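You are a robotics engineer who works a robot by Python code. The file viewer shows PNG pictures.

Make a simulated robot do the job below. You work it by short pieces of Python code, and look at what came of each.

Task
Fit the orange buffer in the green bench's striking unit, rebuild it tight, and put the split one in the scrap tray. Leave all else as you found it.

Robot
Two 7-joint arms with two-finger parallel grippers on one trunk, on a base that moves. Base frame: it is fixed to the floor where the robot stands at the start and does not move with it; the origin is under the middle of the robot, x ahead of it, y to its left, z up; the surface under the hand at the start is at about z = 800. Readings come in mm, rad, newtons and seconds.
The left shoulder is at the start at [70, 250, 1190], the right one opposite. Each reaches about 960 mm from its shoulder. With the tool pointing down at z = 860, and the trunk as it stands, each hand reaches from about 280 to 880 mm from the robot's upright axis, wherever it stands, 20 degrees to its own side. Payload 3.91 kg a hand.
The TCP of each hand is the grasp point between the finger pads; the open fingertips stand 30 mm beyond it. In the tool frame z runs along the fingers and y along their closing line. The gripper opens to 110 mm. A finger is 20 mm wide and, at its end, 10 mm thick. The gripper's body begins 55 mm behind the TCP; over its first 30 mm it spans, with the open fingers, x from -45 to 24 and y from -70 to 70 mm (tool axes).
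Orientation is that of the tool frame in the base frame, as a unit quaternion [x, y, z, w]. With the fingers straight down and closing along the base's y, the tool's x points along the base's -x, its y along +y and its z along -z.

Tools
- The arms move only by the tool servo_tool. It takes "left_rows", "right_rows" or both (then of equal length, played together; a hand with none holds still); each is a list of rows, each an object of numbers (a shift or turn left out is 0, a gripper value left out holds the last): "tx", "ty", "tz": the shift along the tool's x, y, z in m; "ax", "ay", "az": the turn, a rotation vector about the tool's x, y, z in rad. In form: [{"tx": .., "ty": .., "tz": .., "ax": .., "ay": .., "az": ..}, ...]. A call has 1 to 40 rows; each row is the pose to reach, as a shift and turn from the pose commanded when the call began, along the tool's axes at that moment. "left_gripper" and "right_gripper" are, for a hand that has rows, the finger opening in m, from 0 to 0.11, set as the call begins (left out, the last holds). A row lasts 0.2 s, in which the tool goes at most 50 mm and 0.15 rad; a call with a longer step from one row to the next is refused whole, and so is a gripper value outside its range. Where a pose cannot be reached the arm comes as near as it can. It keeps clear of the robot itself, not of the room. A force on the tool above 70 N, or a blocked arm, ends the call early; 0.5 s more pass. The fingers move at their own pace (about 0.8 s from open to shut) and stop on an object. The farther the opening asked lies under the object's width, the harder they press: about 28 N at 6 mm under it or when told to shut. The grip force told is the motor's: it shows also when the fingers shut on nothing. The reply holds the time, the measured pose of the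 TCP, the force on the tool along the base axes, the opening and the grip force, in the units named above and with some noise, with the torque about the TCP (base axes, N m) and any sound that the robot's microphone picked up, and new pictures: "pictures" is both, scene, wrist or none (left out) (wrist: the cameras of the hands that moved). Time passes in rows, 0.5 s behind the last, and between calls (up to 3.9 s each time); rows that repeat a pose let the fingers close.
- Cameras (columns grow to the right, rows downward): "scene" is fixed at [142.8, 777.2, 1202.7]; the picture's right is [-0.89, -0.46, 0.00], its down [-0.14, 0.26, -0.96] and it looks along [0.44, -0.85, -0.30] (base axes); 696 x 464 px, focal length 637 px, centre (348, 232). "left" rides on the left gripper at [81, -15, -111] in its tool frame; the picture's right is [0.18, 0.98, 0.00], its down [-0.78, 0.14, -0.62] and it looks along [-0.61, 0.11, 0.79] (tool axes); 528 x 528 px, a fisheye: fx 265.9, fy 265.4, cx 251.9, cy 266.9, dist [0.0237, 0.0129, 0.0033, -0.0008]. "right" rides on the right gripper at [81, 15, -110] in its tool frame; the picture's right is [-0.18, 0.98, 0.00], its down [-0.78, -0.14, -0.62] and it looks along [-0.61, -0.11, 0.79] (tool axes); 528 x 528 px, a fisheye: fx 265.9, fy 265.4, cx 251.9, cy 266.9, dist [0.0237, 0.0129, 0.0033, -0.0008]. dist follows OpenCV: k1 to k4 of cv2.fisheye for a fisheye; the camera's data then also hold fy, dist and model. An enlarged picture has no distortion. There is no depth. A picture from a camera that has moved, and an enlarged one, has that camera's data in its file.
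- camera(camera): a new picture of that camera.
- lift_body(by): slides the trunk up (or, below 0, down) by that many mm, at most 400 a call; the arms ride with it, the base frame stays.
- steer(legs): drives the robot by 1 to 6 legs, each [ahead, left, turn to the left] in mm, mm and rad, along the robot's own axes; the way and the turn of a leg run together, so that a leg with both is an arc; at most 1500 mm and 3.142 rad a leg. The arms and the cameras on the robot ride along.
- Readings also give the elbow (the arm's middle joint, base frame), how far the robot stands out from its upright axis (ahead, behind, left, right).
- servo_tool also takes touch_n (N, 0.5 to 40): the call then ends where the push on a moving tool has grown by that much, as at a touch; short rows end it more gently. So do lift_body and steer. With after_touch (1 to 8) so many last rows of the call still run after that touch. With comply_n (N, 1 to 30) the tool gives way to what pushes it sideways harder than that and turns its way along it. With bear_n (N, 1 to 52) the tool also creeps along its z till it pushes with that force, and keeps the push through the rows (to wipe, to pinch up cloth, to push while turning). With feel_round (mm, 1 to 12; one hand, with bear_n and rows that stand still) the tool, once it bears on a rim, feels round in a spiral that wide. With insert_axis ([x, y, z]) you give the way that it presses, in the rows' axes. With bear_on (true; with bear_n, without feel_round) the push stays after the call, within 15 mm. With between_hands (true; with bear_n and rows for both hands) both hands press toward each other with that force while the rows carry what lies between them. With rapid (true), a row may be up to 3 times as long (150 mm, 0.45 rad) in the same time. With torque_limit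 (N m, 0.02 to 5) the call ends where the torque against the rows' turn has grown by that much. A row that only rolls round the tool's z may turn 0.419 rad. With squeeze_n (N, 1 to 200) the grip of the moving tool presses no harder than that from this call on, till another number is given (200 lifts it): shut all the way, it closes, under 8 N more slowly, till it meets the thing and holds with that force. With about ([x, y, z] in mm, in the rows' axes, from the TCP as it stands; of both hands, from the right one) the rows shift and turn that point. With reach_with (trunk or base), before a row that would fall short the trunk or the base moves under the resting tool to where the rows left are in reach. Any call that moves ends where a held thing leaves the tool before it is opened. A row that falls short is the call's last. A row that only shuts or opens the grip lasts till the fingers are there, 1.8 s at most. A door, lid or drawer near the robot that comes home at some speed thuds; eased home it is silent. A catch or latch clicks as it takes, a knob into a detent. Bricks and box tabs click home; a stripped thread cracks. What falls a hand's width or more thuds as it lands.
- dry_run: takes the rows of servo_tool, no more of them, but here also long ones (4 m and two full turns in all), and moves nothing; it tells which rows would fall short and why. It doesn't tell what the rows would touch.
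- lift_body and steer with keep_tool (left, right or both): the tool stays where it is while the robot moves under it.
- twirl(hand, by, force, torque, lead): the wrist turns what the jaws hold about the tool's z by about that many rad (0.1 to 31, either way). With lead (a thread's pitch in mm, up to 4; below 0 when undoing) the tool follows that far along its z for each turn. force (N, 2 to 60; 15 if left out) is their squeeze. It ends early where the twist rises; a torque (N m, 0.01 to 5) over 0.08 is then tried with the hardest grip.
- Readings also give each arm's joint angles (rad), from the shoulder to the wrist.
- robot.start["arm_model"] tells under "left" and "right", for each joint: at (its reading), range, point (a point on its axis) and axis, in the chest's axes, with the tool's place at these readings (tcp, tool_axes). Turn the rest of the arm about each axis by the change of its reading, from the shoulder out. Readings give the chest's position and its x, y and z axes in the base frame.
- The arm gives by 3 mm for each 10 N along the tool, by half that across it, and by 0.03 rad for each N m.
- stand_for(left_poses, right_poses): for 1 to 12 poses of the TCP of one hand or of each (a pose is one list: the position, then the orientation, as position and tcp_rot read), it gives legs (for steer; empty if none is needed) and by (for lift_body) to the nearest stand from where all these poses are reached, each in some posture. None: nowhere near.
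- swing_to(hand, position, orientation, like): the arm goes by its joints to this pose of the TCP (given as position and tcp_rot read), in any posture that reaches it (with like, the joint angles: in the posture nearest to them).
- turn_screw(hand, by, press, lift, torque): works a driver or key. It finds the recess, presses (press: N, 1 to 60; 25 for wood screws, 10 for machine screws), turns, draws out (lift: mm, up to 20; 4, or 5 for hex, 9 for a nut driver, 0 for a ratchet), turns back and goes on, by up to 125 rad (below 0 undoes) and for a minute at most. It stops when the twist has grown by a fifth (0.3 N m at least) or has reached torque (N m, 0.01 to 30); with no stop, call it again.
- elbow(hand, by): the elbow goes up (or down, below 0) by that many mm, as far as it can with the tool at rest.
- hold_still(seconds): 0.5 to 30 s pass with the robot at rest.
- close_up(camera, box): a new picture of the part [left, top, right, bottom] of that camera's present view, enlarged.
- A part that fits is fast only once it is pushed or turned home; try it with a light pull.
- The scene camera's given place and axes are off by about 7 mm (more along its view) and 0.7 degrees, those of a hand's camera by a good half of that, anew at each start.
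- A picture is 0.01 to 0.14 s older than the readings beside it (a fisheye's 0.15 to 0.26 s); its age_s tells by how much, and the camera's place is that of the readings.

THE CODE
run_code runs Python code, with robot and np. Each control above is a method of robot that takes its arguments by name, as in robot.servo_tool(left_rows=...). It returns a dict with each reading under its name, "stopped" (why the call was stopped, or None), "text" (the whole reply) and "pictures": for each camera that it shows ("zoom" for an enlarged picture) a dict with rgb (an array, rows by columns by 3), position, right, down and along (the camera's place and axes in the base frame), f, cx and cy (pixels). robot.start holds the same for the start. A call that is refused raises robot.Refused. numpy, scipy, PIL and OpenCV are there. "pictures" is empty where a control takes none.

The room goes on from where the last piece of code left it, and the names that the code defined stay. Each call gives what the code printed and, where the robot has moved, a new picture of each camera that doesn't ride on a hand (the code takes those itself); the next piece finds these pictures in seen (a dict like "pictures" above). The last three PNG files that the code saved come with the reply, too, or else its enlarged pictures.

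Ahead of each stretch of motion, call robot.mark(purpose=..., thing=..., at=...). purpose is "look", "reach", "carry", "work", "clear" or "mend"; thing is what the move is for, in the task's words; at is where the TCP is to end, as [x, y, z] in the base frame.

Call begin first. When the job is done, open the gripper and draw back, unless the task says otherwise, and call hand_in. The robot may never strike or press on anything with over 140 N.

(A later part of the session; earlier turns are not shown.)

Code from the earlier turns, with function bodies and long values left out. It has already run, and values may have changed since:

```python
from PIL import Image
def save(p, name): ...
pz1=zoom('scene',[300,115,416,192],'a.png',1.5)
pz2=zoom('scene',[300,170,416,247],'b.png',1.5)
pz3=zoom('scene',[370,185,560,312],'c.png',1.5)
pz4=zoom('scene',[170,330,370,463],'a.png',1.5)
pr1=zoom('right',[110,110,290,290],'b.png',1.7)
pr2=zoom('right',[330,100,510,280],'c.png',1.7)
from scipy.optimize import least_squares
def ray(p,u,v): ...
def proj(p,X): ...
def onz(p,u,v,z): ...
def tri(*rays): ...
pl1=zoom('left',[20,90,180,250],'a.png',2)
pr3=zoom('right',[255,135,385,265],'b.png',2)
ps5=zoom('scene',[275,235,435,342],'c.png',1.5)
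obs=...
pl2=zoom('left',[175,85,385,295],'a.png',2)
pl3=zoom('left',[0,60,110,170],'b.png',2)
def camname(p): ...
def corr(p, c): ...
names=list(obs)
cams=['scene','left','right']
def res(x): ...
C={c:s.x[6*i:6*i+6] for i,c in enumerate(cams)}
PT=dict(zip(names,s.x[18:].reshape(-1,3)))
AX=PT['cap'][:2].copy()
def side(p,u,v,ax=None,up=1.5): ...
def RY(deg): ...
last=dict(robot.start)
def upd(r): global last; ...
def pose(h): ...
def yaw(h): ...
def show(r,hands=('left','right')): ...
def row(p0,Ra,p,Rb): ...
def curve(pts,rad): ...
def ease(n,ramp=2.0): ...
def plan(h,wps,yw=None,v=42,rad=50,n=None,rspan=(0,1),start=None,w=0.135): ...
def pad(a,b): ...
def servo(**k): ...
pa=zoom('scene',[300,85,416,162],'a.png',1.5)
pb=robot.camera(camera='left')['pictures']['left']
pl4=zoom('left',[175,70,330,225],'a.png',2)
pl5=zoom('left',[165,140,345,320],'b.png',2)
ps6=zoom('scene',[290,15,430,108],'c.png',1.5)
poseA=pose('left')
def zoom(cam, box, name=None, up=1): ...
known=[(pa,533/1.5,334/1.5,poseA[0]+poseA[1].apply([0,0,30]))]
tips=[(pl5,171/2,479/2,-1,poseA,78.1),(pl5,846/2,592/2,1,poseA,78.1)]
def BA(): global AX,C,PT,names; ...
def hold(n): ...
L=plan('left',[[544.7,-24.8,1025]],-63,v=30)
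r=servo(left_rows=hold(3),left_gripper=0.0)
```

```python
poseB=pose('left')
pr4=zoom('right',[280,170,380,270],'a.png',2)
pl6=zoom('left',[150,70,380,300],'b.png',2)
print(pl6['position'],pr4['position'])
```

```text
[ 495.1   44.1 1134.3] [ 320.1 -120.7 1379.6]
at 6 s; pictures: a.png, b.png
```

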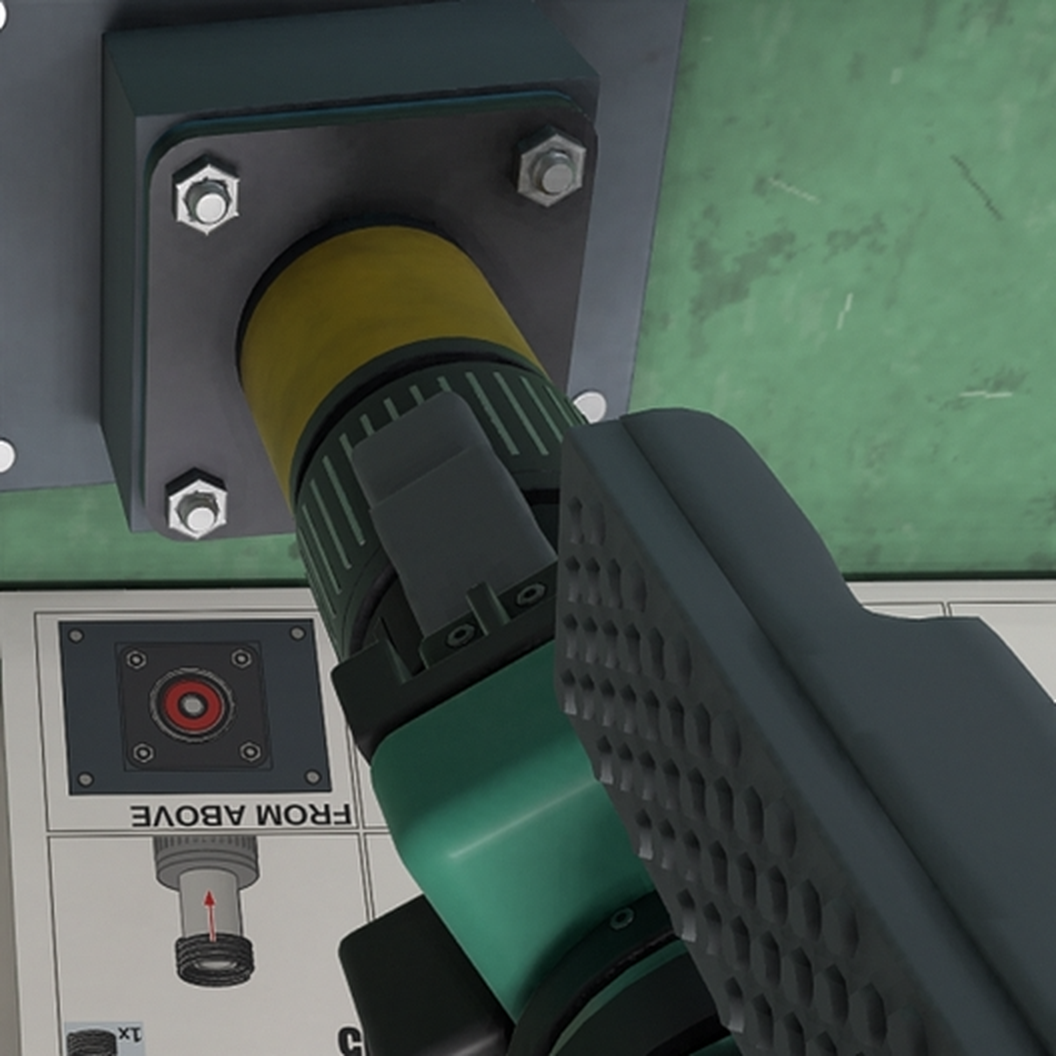

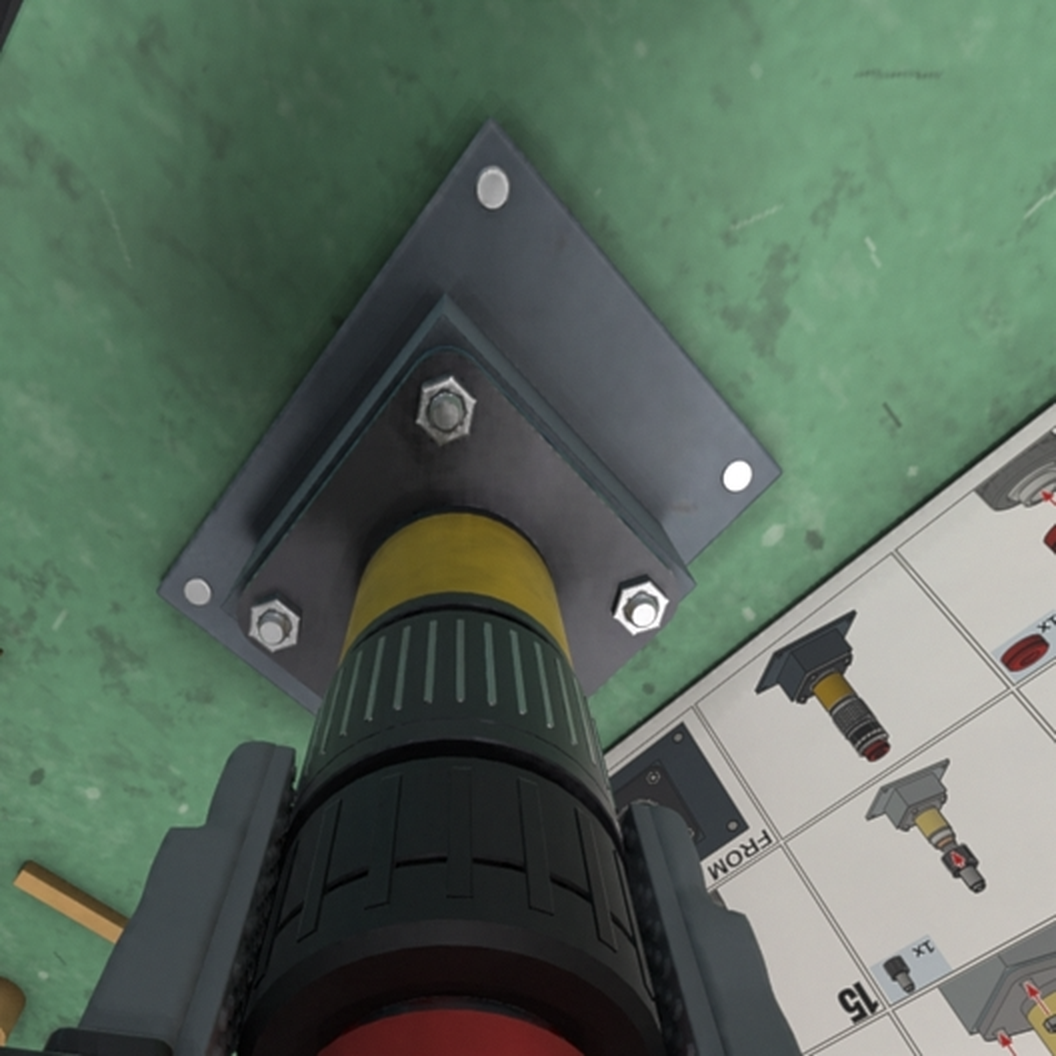

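```python
obs['rivNL'].append((pl6,493/2,187/2)); obs['rivNR'].append((pl6,197/2,592/2)); obs['rivFL'].append((pl6,737/2,476/2))
obs['stNL'].append((pl6,445/2,414/2)); obs['stNR'].append((pl6,271.5/2,631/2)); obs['stFL'].append((pl6,643.5/2,613/2))
obs['stNL'].append((pr4,555/2,176/2)); obs['stNR'].append((pr4,210/2,207/2)); obs['rivFL'].append((pr4,588/2,408/2))
tips+=[(pl6,294/2,748/2,-1,poseB,56.6),(pl6,632/2,806/2,1,poseB,56.6)]
BA(); print()
def cp(p): return corr(p,C[p['cam']])
tp,tR=poseB
for (u,v,yy) in [(430,478,-43),(402,415,-38)]:
    o,d=ray(cp(pr4),u/2,v/2); o=tR.inv().apply(o-tp); d=tR.inv().apply(d); print(o+d*(yy-o[1])/d[1])
c1=(onz(cp(pr4),555/2,176/2,PT['stNL'][2])+onz(cp(pr4),201/2,517/2,PT['stNL'][2]))/2
print('axis by right',c1,tR.inv().apply(np.r_[c1[:2],1005]-tp))
print('axis BA',tR.inv().apply(np.r_[PT['cap'][:2],1005]-tp))
```

```text
51.8 [7.47 1.59] {'scene': (array([ 1.07,  3.19, -0.83]), array([ 0.27, -0.08, -0.29])), 'left': (array([-0.47, -1.13, -6.27]), array([ 0.3 ,  0.04, -0.07])), 'right': (array([ 0.86,  0.95, -3.02]), array([ 0.04,  0.1 , -0.22]))}
rivNL [497.53  54.65 812.42]; rivNR [484.65 -92.7  812.45]; rivFL [604.8   45.1  812.42]; stNL [513.26  13.66 891.78]; stNR [507.04 -56.06 891.95]; stFL [582.8    7.35 891.92]; cap [ 544.73  -24.61 1076.43]; tubeS [ 497.17 -329.5   829.54]; tubeT [490.27 271.66 860.36]; buf [604.14 245.51 813.63]; barR [ 503.97 -251.3   809.99]; n1 [ 421.54 -163.25  809.5 ]; n2 [ 417.63 -212.85  809.49]; n4 [ 408.59 -311.72  809.69]; barL1 [487.6  129.46 809.78]; barL2 [493.21 193.84 809.87]; barL3 [591.68 293.11 809.84]; barL4 [600.32 383.   809.84]; barL5 [536.25 503.86 809.67]; barL6 [605.55 497.84 809.73]; n3 [ 413.3  -262.26  809.54]; 
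[  0.76 -43.    -1.79]
[  1.02 -38.    31.14]
axis by right [544.15 -24.24 891.78] [-1.61 -1.59 17.6 ]
axis BA [-2.2  -1.25 17.6 ]
at 6 s; pictures: none, as the robot has not moved
```

```python
robot.mark(purpose='work',thing="unscrew the tool holder",at=[544.8,-22.1,1023])
r=servo(left_rows=[dict(az=-a) for a in (0.02,0.04,0.06)],about=[-2.3,0,0]); show(r,['left'])
pa3=zoom('scene',[300,150,416,227],'a.png',1.5)
```

```text
t 6.9 stopped: None
  left [ 544.7  -22.2 1022.6] yaw -60.7 lean(mrad) [ 1. -3.] F [0.0, 1.0, -0.9] T [0.03, -0.16, -0.4] w 56.6 gf 27.6 q [ 1.69  0.28 -1.64  1.68  1.68 -1.52  0.34]
  text: left joints allow a turn about the tool's z of: [3.316, -2.618]
at 7 s; pictures: scene, a.png
```

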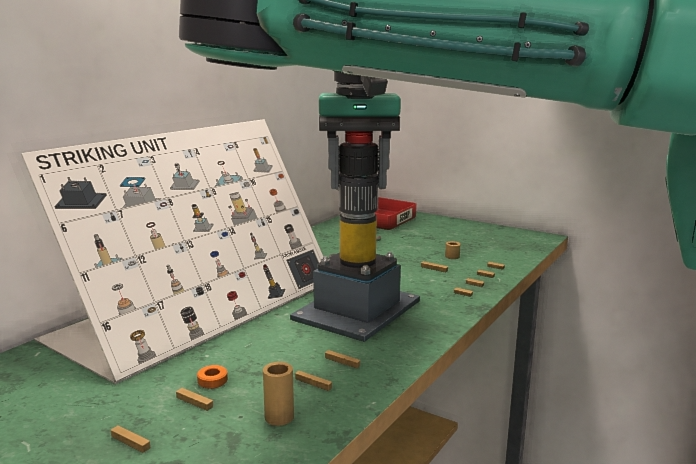

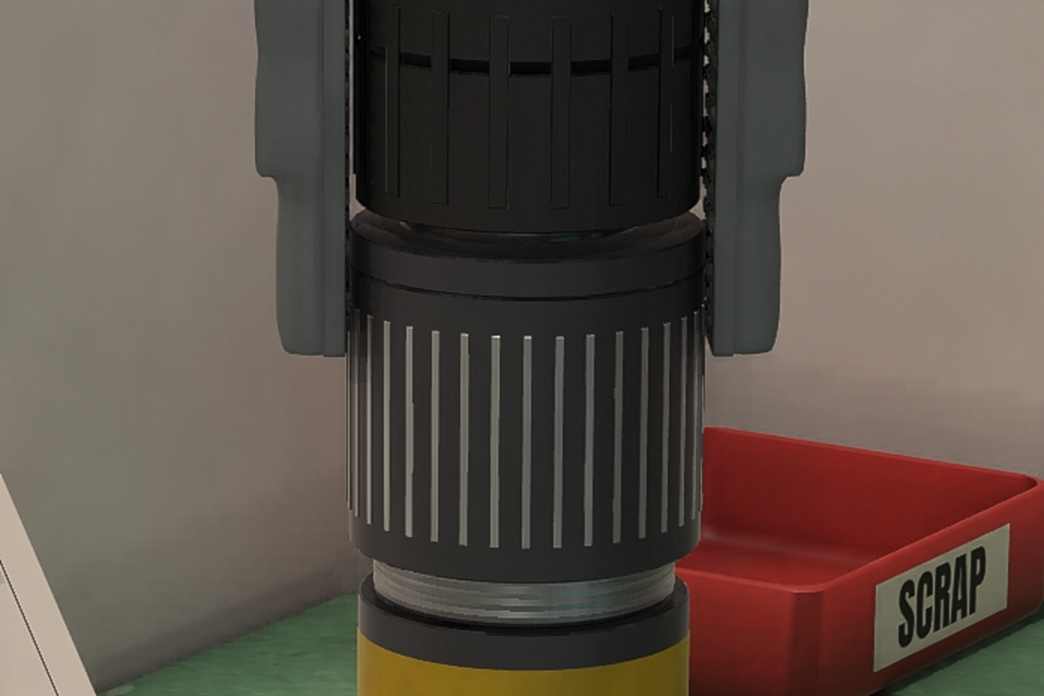

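```python
def turnrows(ang,pitch=0,step=0.14):
    n=2
    while np.diff(np.r_[0,ease(n)]).max()*abs(ang)>step: n+=1
    return [dict(az=float(ang*s),tz=float(ang*s/(2*np.pi)*pitch/1000)) for s in ease(n)]
try:
    r=servo(left_rows=turnrows(-2.3,2,0.3),about=[-2.3,0,0])
except robot.Refused as e:
    print(e); r=servo(left_rows=turnrows(-2.3,2,0.145),about=[-2.3,0,0])
show(r,['left'])
pa4=zoom('scene',[300,150,416,227],'a.png',1.5)
```

```text
t 9.2 stopped: None
  left [ 543.7  -24.6 1024.9] yaw 72.2 lean(mrad) [-2. -1.] F [-1.5, 6.3, 0.7] T [-0.01, -0.07, -0.04] w 56.6 gf 27.7 q [ 1.78  0.26 -1.75  1.68  1.75 -1.43  2.65]
  text: left joints allow a turn about the tool's z of: [5.585, -0.349]
at 9 s; pictures: scene, a.png
```

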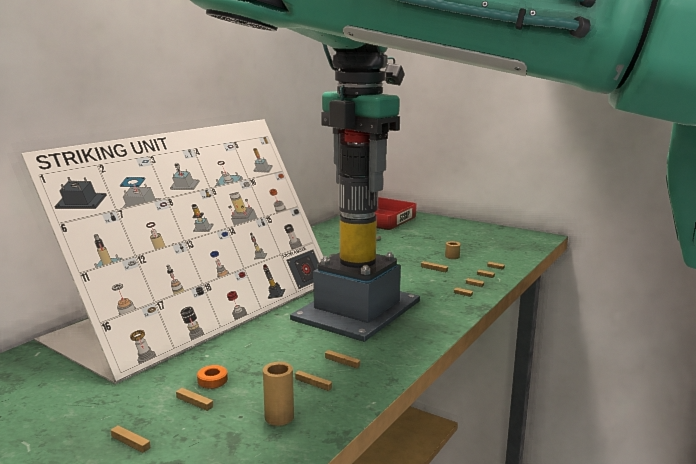

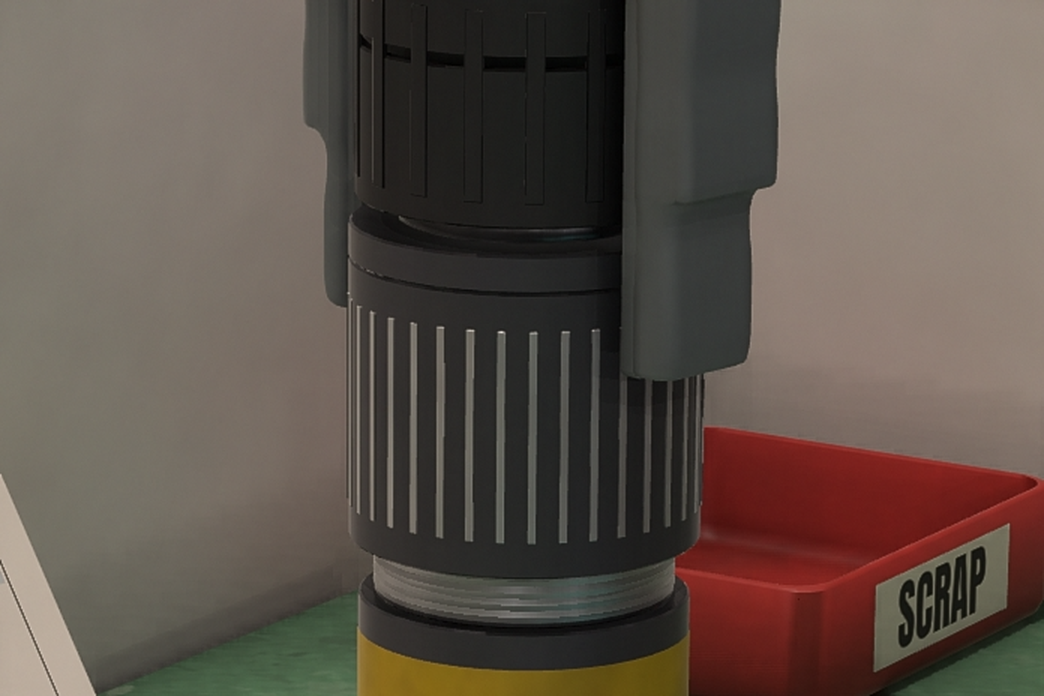

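```python
def shiftturn(h,dp,ang,step=0.14,lead_in=0):
    Ra=pose(h)[1]; t=Ra.inv().apply(dp)/1000
    n=2
    while np.diff(np.r_[0,ease(n)]).max()*abs(ang)>step: n+=1
    return hold(lead_in)+[dict(tx=float(t[0]*s),ty=float(t[1]*s),tz=float(t[2]*s),az=float(ang*s)) for s in ease(n)]
rows=shiftturn('left',[0.9,2.0,-0.5],2.35,0.36,lead_in=1)
try:
    r=servo(left_rows=rows,left_gripper=0.066)
except robot.Refused as e:
    print(e); r=servo(left_rows=shiftturn('left',[0.9,2.0,-0.5],2.35,0.145,lead_in=1),left_gripper=0.066)
show(r,['left'])
r=upd(robot.twirl(hand='left',by=-6.28,force=25,lead=-2)); show(r,['left'])
pa5=zoom('scene',[300,150,416,227],'a.png',1.5)
```

```text
t 12.6 stopped: None
  left [ 546.5  -25.4 1022.4] yaw -62.8 lean(mrad) [-2.  1.] F [0.6, 0.8, -0.1] T [0.01, 0.01, 0.01] w 65.8 gf 0.0 q [ 1.69  0.27 -1.64  1.67  1.68 -1.52  0.3 ]
  text: left joints allow a turn about the tool's z of: [3.316, -3.142]
t 44.2 stopped: None
  left [ 545.6  -24.1 1026.2] yaw -67.6 lean(mrad) [-3. -8.] F [0.6, 0.3, 0.3] T [0.02, -0.02, 0.02] w 70.8 gf 0.0 q [ 1.47  0.26 -1.37  1.68  1.49 -1.75  0.22]
  text: fingers rolled: -6.283 | strokes: 4
at 44 s; pictures: scene, a.png
```

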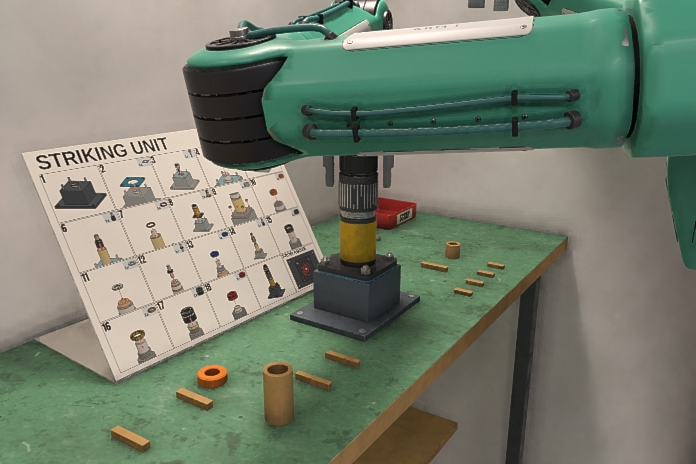

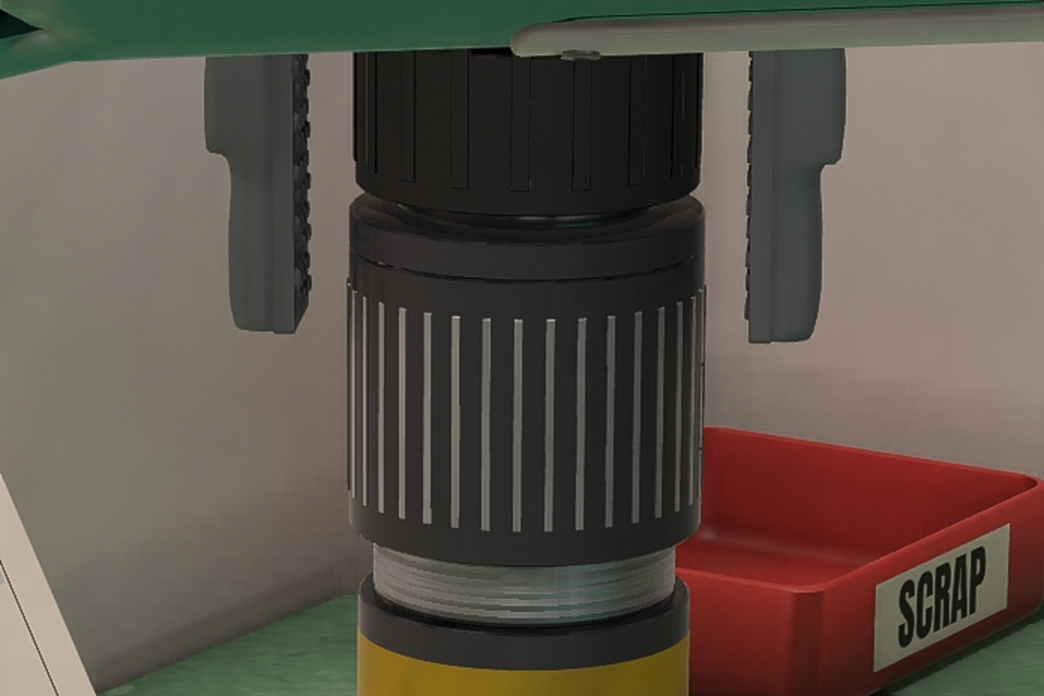

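```python
import time; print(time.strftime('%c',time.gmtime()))
print(last['left_elbow'])
TURN=2.32+6.28
print(robot.dry_run(left_rows=[dict(az=a) for a in (1.4,2.8,1.4,0,-1.3,-2.5)])['text'])
r=servo(left_rows=turnrows(2.8,0,0.41),left_gripper=0.066); show(r,['left'])
r=servo(left_rows=hold(3)+turnrows(-5.3,2,0.36),left_gripper=0.0); show(r,['left']); TURN+=5.3
print(last['left_elbow'])
pa6=zoom('scene',[300,150,416,227],'a.png',1.5)
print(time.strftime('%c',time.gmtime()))
```

```text
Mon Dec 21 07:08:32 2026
[458.6, 332.2, 1150.0]
every row is in reach
t 46.7 stopped: None
  left [ 545.7  -24.1 1026.3] yaw 132.1 lean(mrad) [  2. -10.] F [-0.1, -0.6, 0.2] T [-0.01, 0.0, 0.0] w 65.8 gf 0.0 q [ 1.5   0.27 -1.41  1.68  1.51 -1.71 -2.57]
  text: left joints allow a turn about the tool's z of: [0.349, -5.585]
t 51.3 stopped: None
  left [ 544.8  -23.9 1027. ] yaw 75.9 lean(mrad) [-2. -7.] F [1.4, -0.9, -0.3] T [0.05, -0.01, -0.05] w 56.2 gf 27.7 q [ 1.47  0.26 -1.37  1.68  1.49 -1.75  2.73]
  text: left joints allow a turn about the tool's z of: [5.585, -0.349]
[461.3, 334.0, 1153.7]
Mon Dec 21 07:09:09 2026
at 51 s; pictures: scene, a.png
```

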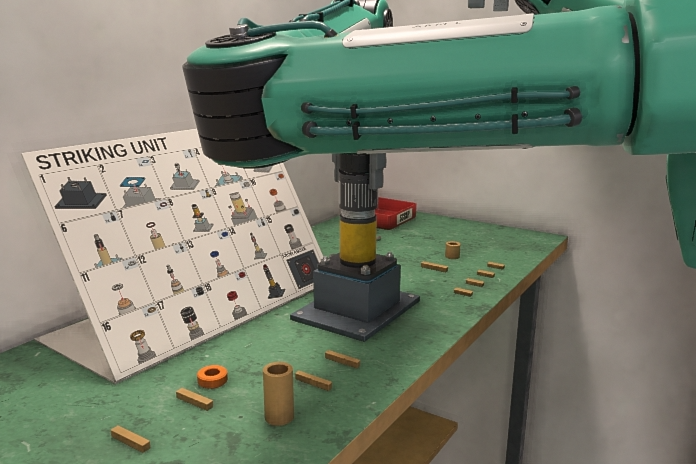

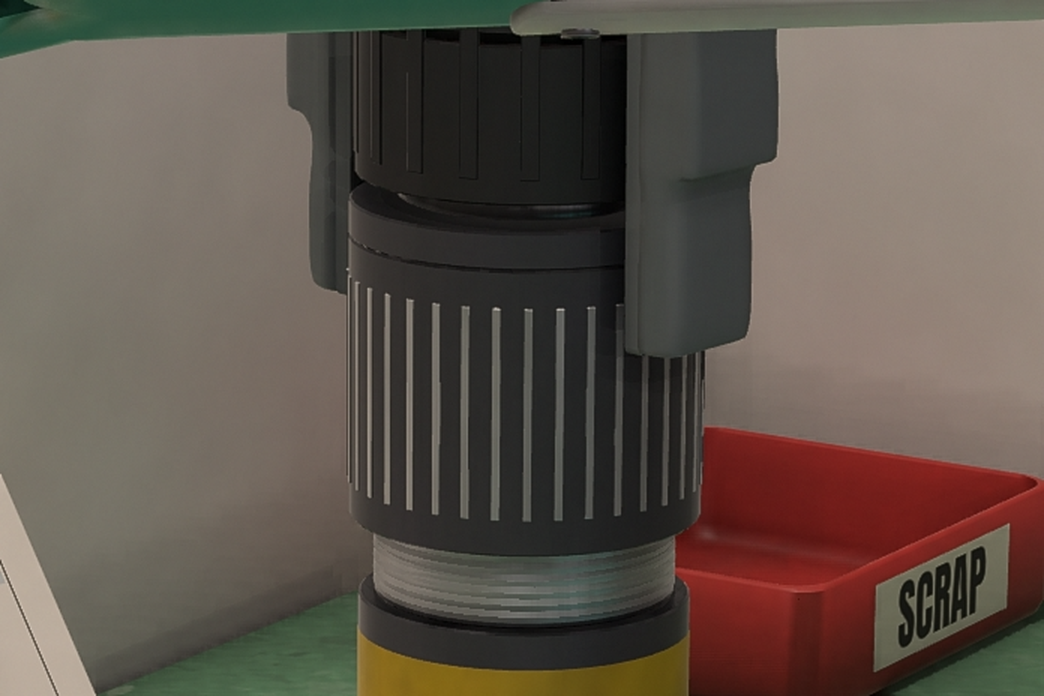

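```python
def ribtop(p,u0=300,u1=385):
    g=p['rgb'].astype(float).mean(2)[:,u0:u1]
    e=np.abs(np.diff(g,axis=1)).mean(1)
    e=e-np.median(e[:]); 
    # longest run of high horizontal contrast
    thr=0.45*np.percentile(e,90); m=e>thr
    best=(0,0,0); i=0
    while i<len(m):
        if m[i]:
            j=i
            while j<len(m) and m[j]: j+=1
            if j-i>best[0]: best=(j-i,i,j)
            i=j
        else: i+=1
    return best[1]*1.5,best[2]*1.5
print([ribtop(p) for p in (pa3,pa4,pa5,pa6)])
prev=ribtop(pa6)
for k in range(2):
    r=servo(left_rows=hold(1)+turnrows(5.3,0,0.41),left_gripper=0.066)
    r=servo(left_rows=hold(3)+turnrows(-5.3,2,0.38),left_gripper=0.0); show(r,['left']); TURN+=5.3
    pa7=zoom('scene',[300,150,416,227],'a.png',1.5); now=ribtop(pa7); print(TURN/2/np.pi,now)
    if prev[1]-now[1]<7 or last['left_wrist_force'][2]<-2.5 or last['left_ft_torque'][2]>-0.015 or r['stopped']: break
    prev=now
```

```text
[(334.5, 547.5), (330.0, 543.0), (318.0, 531.0), (307.5, 520.5)]
t 60.0 stopped: None
  left [ 545.2  -23.  1028.7] yaw 75.8 lean(mrad) [-1. -6.] F [1.2, 0.2, -0.2] T [0.07, 0.05, -0.03] w 56.5 gf 28.0 q [ 1.47  0.26 -1.37  1.68  1.49 -1.75  2.73]
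  text: left joints allow a turn about the tool's z of: [5.585, -0.349]
3.0557749073643903 (298.5, 511.5)
t 68.8 stopped: None
  left [ 545.4  -23.3 1028.5] yaw 75.9 lean(mrad) [-2. -4.] F [-1.0, -0.5, -3.7] T [-0.01, 0.06, -0.01] w 56.5 gf 27.6 q [ 1.48  0.26 -1.37  1.68  1.5  -1.75  2.73]
  text: left joints allow a turn about the tool's z of: [5.585, -0.349]
3.8992961057514357 (297.0, 511.5)
at 69 s; pictures: scene, a.png
```

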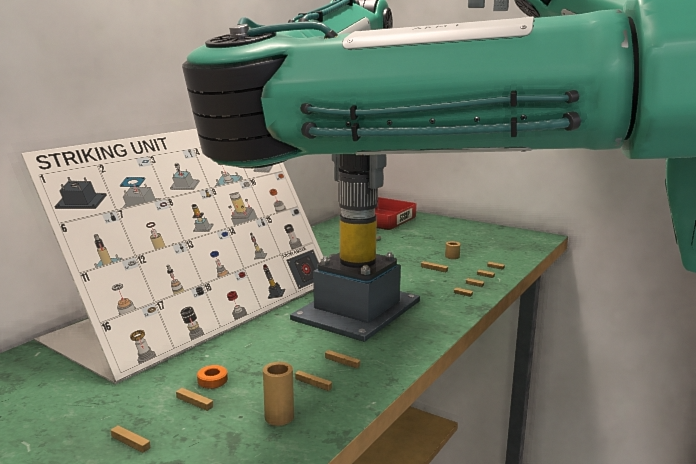

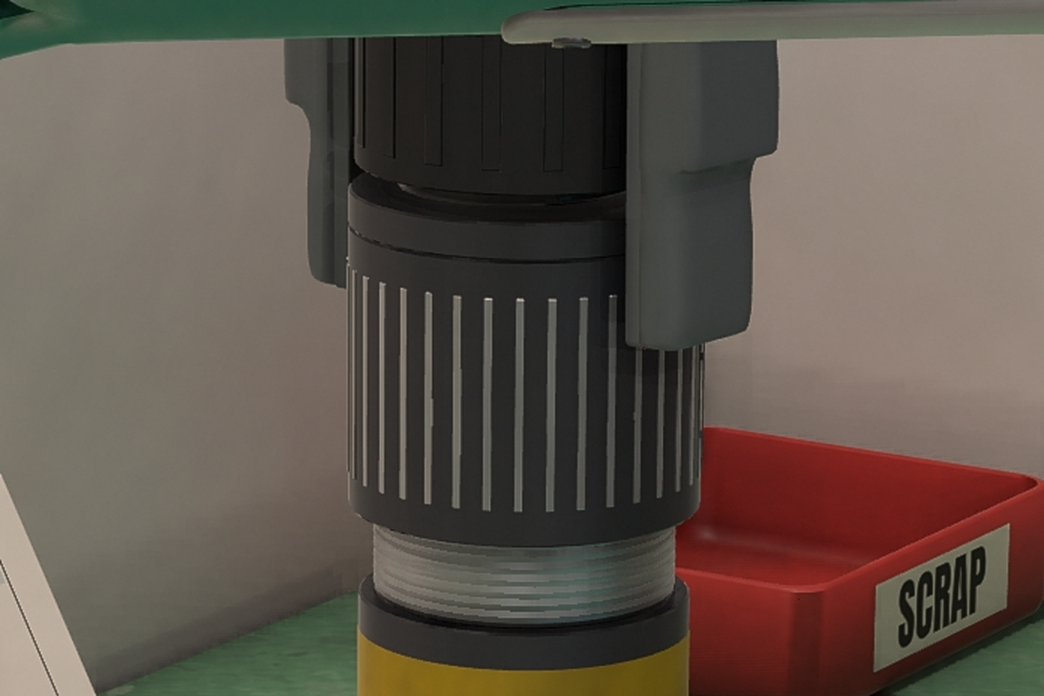

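```python
poseOff=pose('left'); pOff=pa7
pl7=zoom('left',[150,70,380,300])
robot.mark(purpose='carry',thing="tool holder with its sleeve and cap",at=[570,132,866])
r=servo(left_rows=[dict(tz=-z/1000) for z in (3,7,12,17)],touch_n=10); show(r,['left'])
if not r['stopped'] and last['left_wrist_force'][2]>-9:
    p=pose('left')[0]
    r=servo(left_rows=plan('left',[[poseOff[0][0],poseOff[0][1],1118]],None,v=22)); show(r,['left'])
pa8=zoom('scene',[285,130,435,230],'a.png',1.5)
pl8=zoom('left',[150,70,380,300],'b.png',2)
```

```text
t 70.3 stopped: None
  left [ 544.   -24.7 1047.2] yaw 75.9 lean(mrad) [-2. -4.] F [-0.1, -0.3, -7.0] T [0.0, 0.0, 0.01] w 56.5 gf 28.1 q [ 1.5   0.26 -1.36  1.68  1.52 -1.77  2.73]
  text: left joints allow a turn about the tool's z of: [5.585, -0.175]
t 71.7 stopped: None
  left [ 547.1  -22.1 1118.9] yaw 75.9 lean(mrad) [-2. -4.] F [-0.4, -0.2, -6.8] T [-0.02, -0.04, -0.02] w 56.5 gf 28.3 q [ 1.68  0.26 -1.4   1.64  1.69 -1.76  2.72]
  text: left joints allow a turn about the tool's z of: [5.585, -0.349]
at 72 s; pictures: scene, a.png, b.png
```

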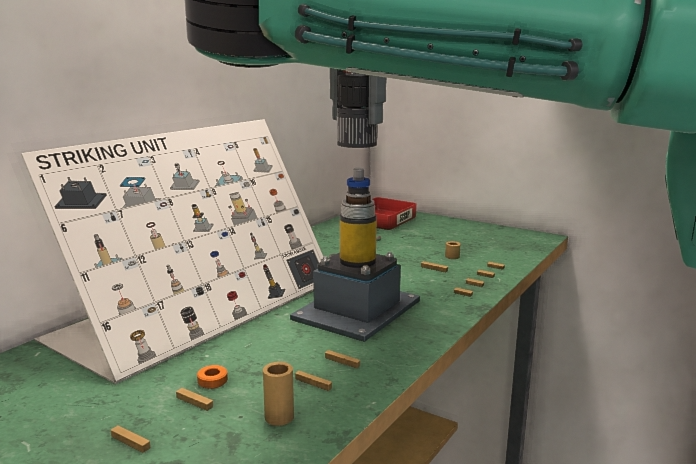

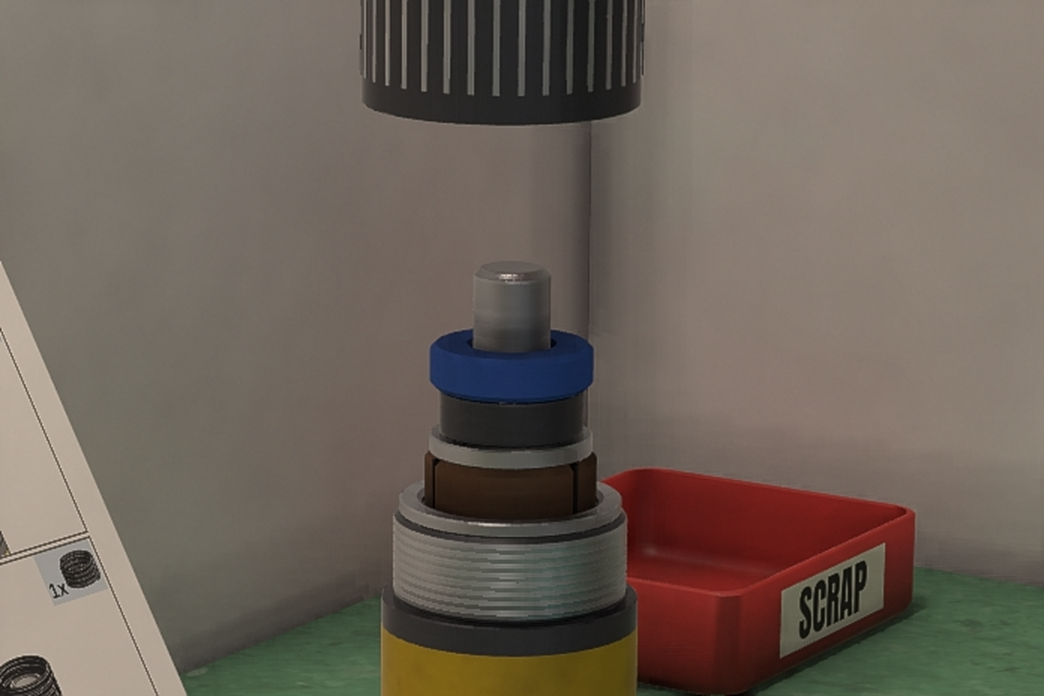

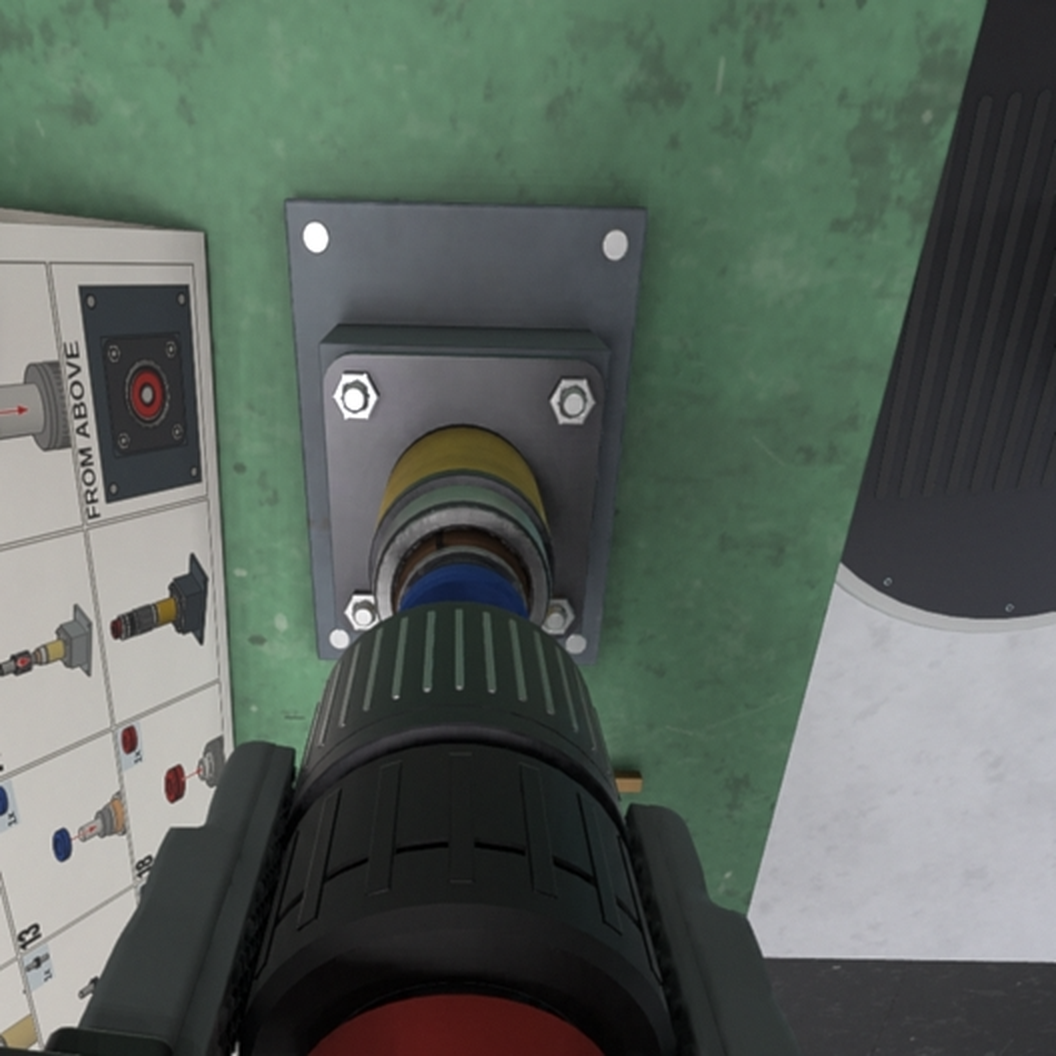

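```python
poseUp=pose('left')
pStack=zoom('scene',[300,158,416,235])
def crop(p,box,name,up=3):
    im=Image.fromarray(p['rgb']).crop(box); im=im.resize((im.width*up,im.height*up),Image.BICUBIC); im.save(name)
crop(pStack,(210,30,490,410),'a.png',3)
pr5=zoom('right',[280,160,368,248],'b.png',2)
pUp=zoom('scene',[300,90,416,167],'c.png',1.5)
```

```text
at 72 s; pictures: a.png, b.png, c.png
```

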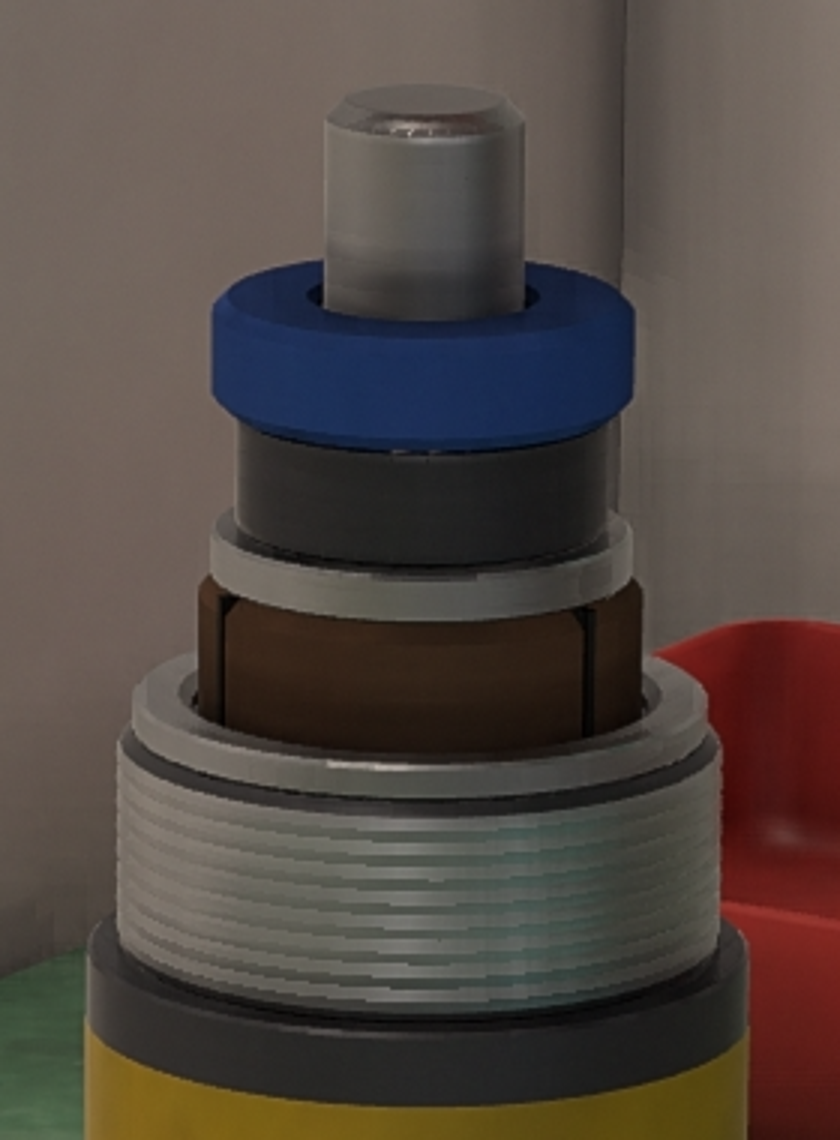

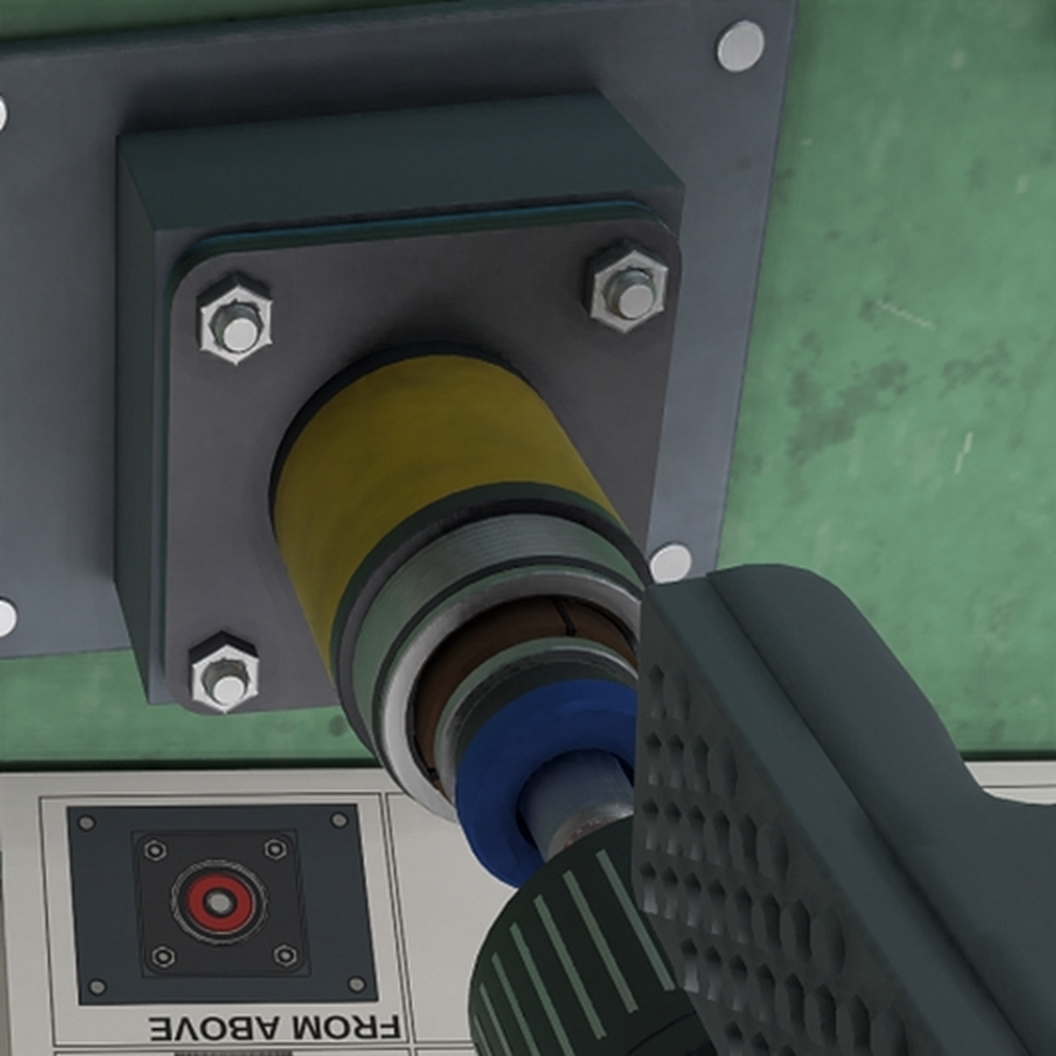

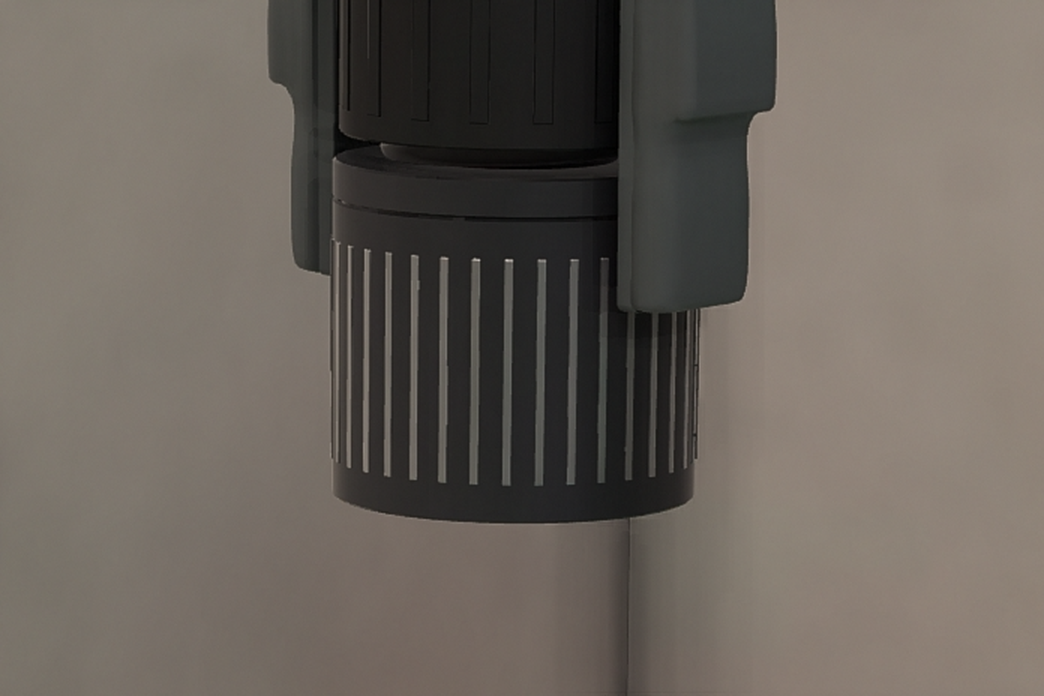

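```python
obs['rivNR'].append((pl8,615.5/2,245/2)); obs['stNR'].append((pl8,573/2,403/2)); obs['rivNL'].append((pl8,577/2,644/2)); obs['rivFL'].append((pl8,339/2,638/2)); obs['stFL'].append((pl8,363/2,617/2))
obs['stFR']=[(pl8,353.5/2,400/2),(pr3,319/2,698/2),(pr4,201/2,517/2),(pr5,229/2,690/2)]
obs['rivFR']=[(pl8,316/2,237/2),(pr3,166/2,651/2)]
obs['stNL'].append((pr5,636/2,302/2)); obs['stNR'].append((pr5,240/2,336/2))
BA(); print()
AX=np.mean([PT[k][:2] for k in ('stNL','stNR','stFL','stFR')],0); print('AX',AX)
def S(u,v): return side(pStack,210+u/3,30+v/3,up=1)
for n,l,rr,v in [('anvil top',348,505,100),('anvil sh',325,525,118),('anvil sh low',324,524,290),('blue hole',306,541,297),('blue top',212,636,312),('blue bot',212,634,388),('collar',238,607,420),('collar bot',238,606,520),('washer top',210,633,537),('washer bot',210,633,570),('buf top',199,642,597),('buf',199,641,690),('seat ch',178,662,697),('rim top',133,708,705),('thread top',117,722,745),('shoulder',87,749,960)]:
    print(n,S(l,v),S(rr,v))
print('holder bot',side(pUp,333,490),side(pUp,694,490),poseUp[0])
sc=dict(robot.start['pictures']['scene']); sc['cam']='scene'
ZB=801.5
print('sheet foot',onz(cp(sc),117,382,ZB),onz(cp(pr3),166/2,746/2,ZB+2),onz(cp(pl2),411/2,748/2,ZB+2),'top',tri(ray(cp(sc),22,152),ray(cp(robot.start and dict(seen['scene'],cam='scene')),22,152)) if False else '')
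print('tray',onz(cp(pz2),800/1.5,545/1.5,ZB),onz(cp(pz3),250/1.5,180/1.5,ZB),onz(cp(pl1),152/2,805/2,ZB))
```

```text
80.3 [8.61 1.67] {'scene': (array([ 5.45,  3.85, -5.53]), array([ 0.25, -0.39, -0.2 ])), 'left': (array([-0.85, -2.17, -7.31]), array([ 0.21,  0.3 , -0.14])), 'right': (array([ 1.2 ,  0.43, -2.99]), array([-0.02,  0.21, -0.35]))}
rivNL [497.5   55.9  811.16]; rivNR [485.18 -92.18 810.94]; rivFL [605.6   46.57 810.93]; stNL [513.31  14.56 890.81]; stNR [507.41 -55.34 890.93]; stFL [583.21   8.8  891.25]; cap [ 544.68  -23.6  1076.15]; tubeS [ 498.62 -329.12  827.62]; tubeT [489.51 273.08 859.29]; buf [603.88 247.58 812.71]; barR [ 505.11 -250.56  808.37]; n1 [ 422.23 -162.81  807.91]; n2 [ 418.44 -212.31  807.86]; n4 [ 409.79 -311.57  808.03]; barL1 [487.42 130.74 808.33]; barL2 [492.83 195.22 808.4 ]; barL3 [591.41 295.17 808.4 ]; barL4 [599.76 385.49 808.28]; barL5 [535.09 506.7  808.08]; barL6 [604.71 500.94 808.13]; n3 [ 414.27 -261.81  807.88]; stFR [578.89 -60.43 887.44]; rivFR [ 593.88 -101.62  809.74]; 
AX [545.7 -23.1]
anvil top (5.12, 1021.8) (-7.4, 1021.9)
anvil sh (6.95, 1020.3) (-9.01, 1020.4)
anvil sh low (6.98, 1006.3) (-9.05, 1006.4)
blue hole (8.42, 1005.8) (-10.42, 1005.9)
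blue top (15.95, 1004.5) (-18.04, 1004.7)
blue bot (15.95, 998.3) (-17.95, 998.5)
collar (13.86, 995.7) (-15.81, 995.8)
collar bot (13.85, 987.4) (-15.82, 987.6)
washer top (16.1, 986.0) (-18.01, 986.2)
washer bot (16.1, 983.3) (-18.04, 983.5)
buf top (16.99, 981.1) (-18.79, 981.3)
buf (16.99, 973.3) (-18.8, 973.5)
seat ch (18.69, 972.7) (-20.51, 973.0)
rim top (22.33, 972.1) (-24.24, 972.4)
thread top (23.64, 968.8) (-25.41, 969.1)
shoulder (26.11, 950.7) (-27.86, 951.0)
holder bot (29.87, 1056.6) (-27.06, 1056.8) [ 547.1  -22.1 1118.9]
sheet foot [704.05 305.42 801.5 ] [ 632.94 -104.84  803.5 ] [699.39 309.83 803.5 ] top 
tray [ 678.12 -431.69  801.5 ] [ 665.81 -552.92  801.5 ] [ 774.94 -434.61  801.5 ]
at 72 s; pictures: none, as the robot has not moved
```

```python
L=plan('left',[[565,128,1110],[565,128,873]],27,rad=70,v=40,rspan=(0,0.8))
print(len(L),robot.dry_run(left_rows=L)['text'])
robot.mark(purpose='carry',thing="tool holder with its sleeve and cap",at=[565,128,864])
r=servo(left_rows=L); show(r,['left'])
r=servo(left_rows=[dict(tz=z/1000) for z in np.arange(3,19,2.5)],touch_n=5); show(r,['left'])
pa9=zoom('scene',[215,230,395,350],'a.png',1.5)
```

```text
12 every row is in reach
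t 75.3 stopped: None
  left [565.1 128.  872.2] yaw 27.2 lean(mrad) [-1. -4.] F [-0.3, -0.4, -6.7] T [0.01, 0.0, 0.01] w 56.5 gf 27.7 q [ 1.33  0.6  -1.57  1.77  1.35 -1.48  1.65]
  text: left joints allow a turn about the tool's z of: [4.538, -1.396]
t 77.1 stopped: stopped in row 7 (left hand): the force on the tool changed by as much as was asked; the commanded pose now lies on the row's line, as far along as the tool got
  left [565.1 128.5 863.5] yaw 27.2 lean(mrad) [-1. -4.] F [0.2, -0.8, -5.2] T [0.02, -0.04, -0.06] w 56.5 gf 28.4 q [ 1.32  0.6  -1.58  1.76  1.33 -1.46  1.65]
  text: left joints allow a turn about the tool's z of: [4.538, -1.396] | stopped in row 7 (left hand): the force on the tool changed by as much as was asked; the commanded pose now lies on the row's line, as far along as the tool got
at 77 s; pictures: scene, a.png
```

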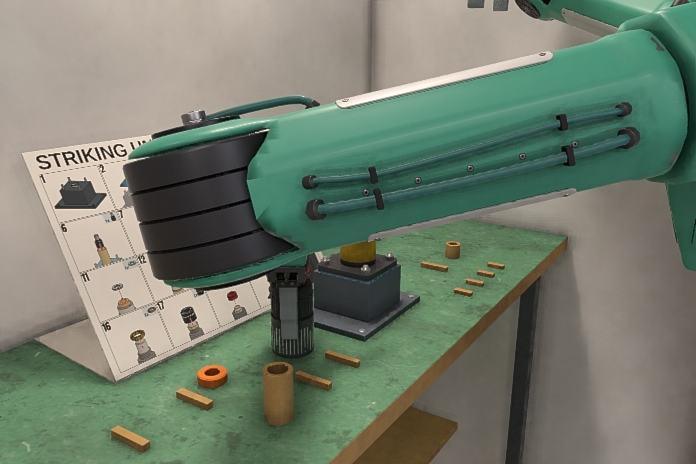

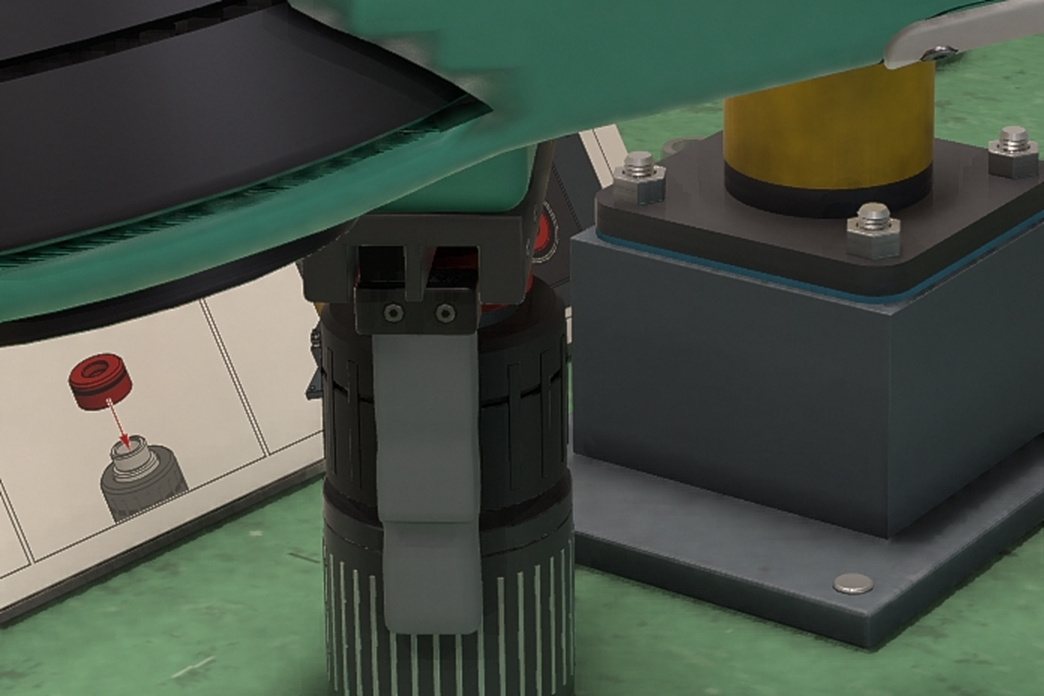

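```python
poseDown=pose('left'); pl9=zoom('left',[150,70,380,300])
robot.mark(purpose='clear',thing="tool holder",at=[565,128,962])
r=servo(left_rows=[dict(tz=0.0005)]*2,left_gripper=0.072)
p=pose('left')[0]
robot.mark(purpose='reach',thing="orange buffer",at=[604,246,833])
L=plan('left',[[p[0],p[1],985],[604,246,985],[604,246,862]],27,rad=28,v=36)
r=servo(left_rows=L+[L[-1]]); show(r,['left']); print(last['left_elbow'])
poseC=pose('left')
pl10=zoom('left',[165,140,345,320],'a.png',2)
ps10=zoom('scene',[154,320,270,397],'b.png',1.5)
```

```text
t 80.7 stopped: None
  left [601.9 245.8 863.1] yaw 26.8 lean(mrad) [ 6. -1.] F [0.4, -0.3, -0.1] T [-0.04, -0.01, -0.05] w 71.6 gf 0.0 q [ 1.31  0.79 -1.55  1.68  1.36 -1.42  1.37]
  text: left joints allow a turn about the tool's z of: [4.363, -1.571]
[353.9, 521.5, 1111.3]
at 81 s; pictures: scene, a.png, b.png
```

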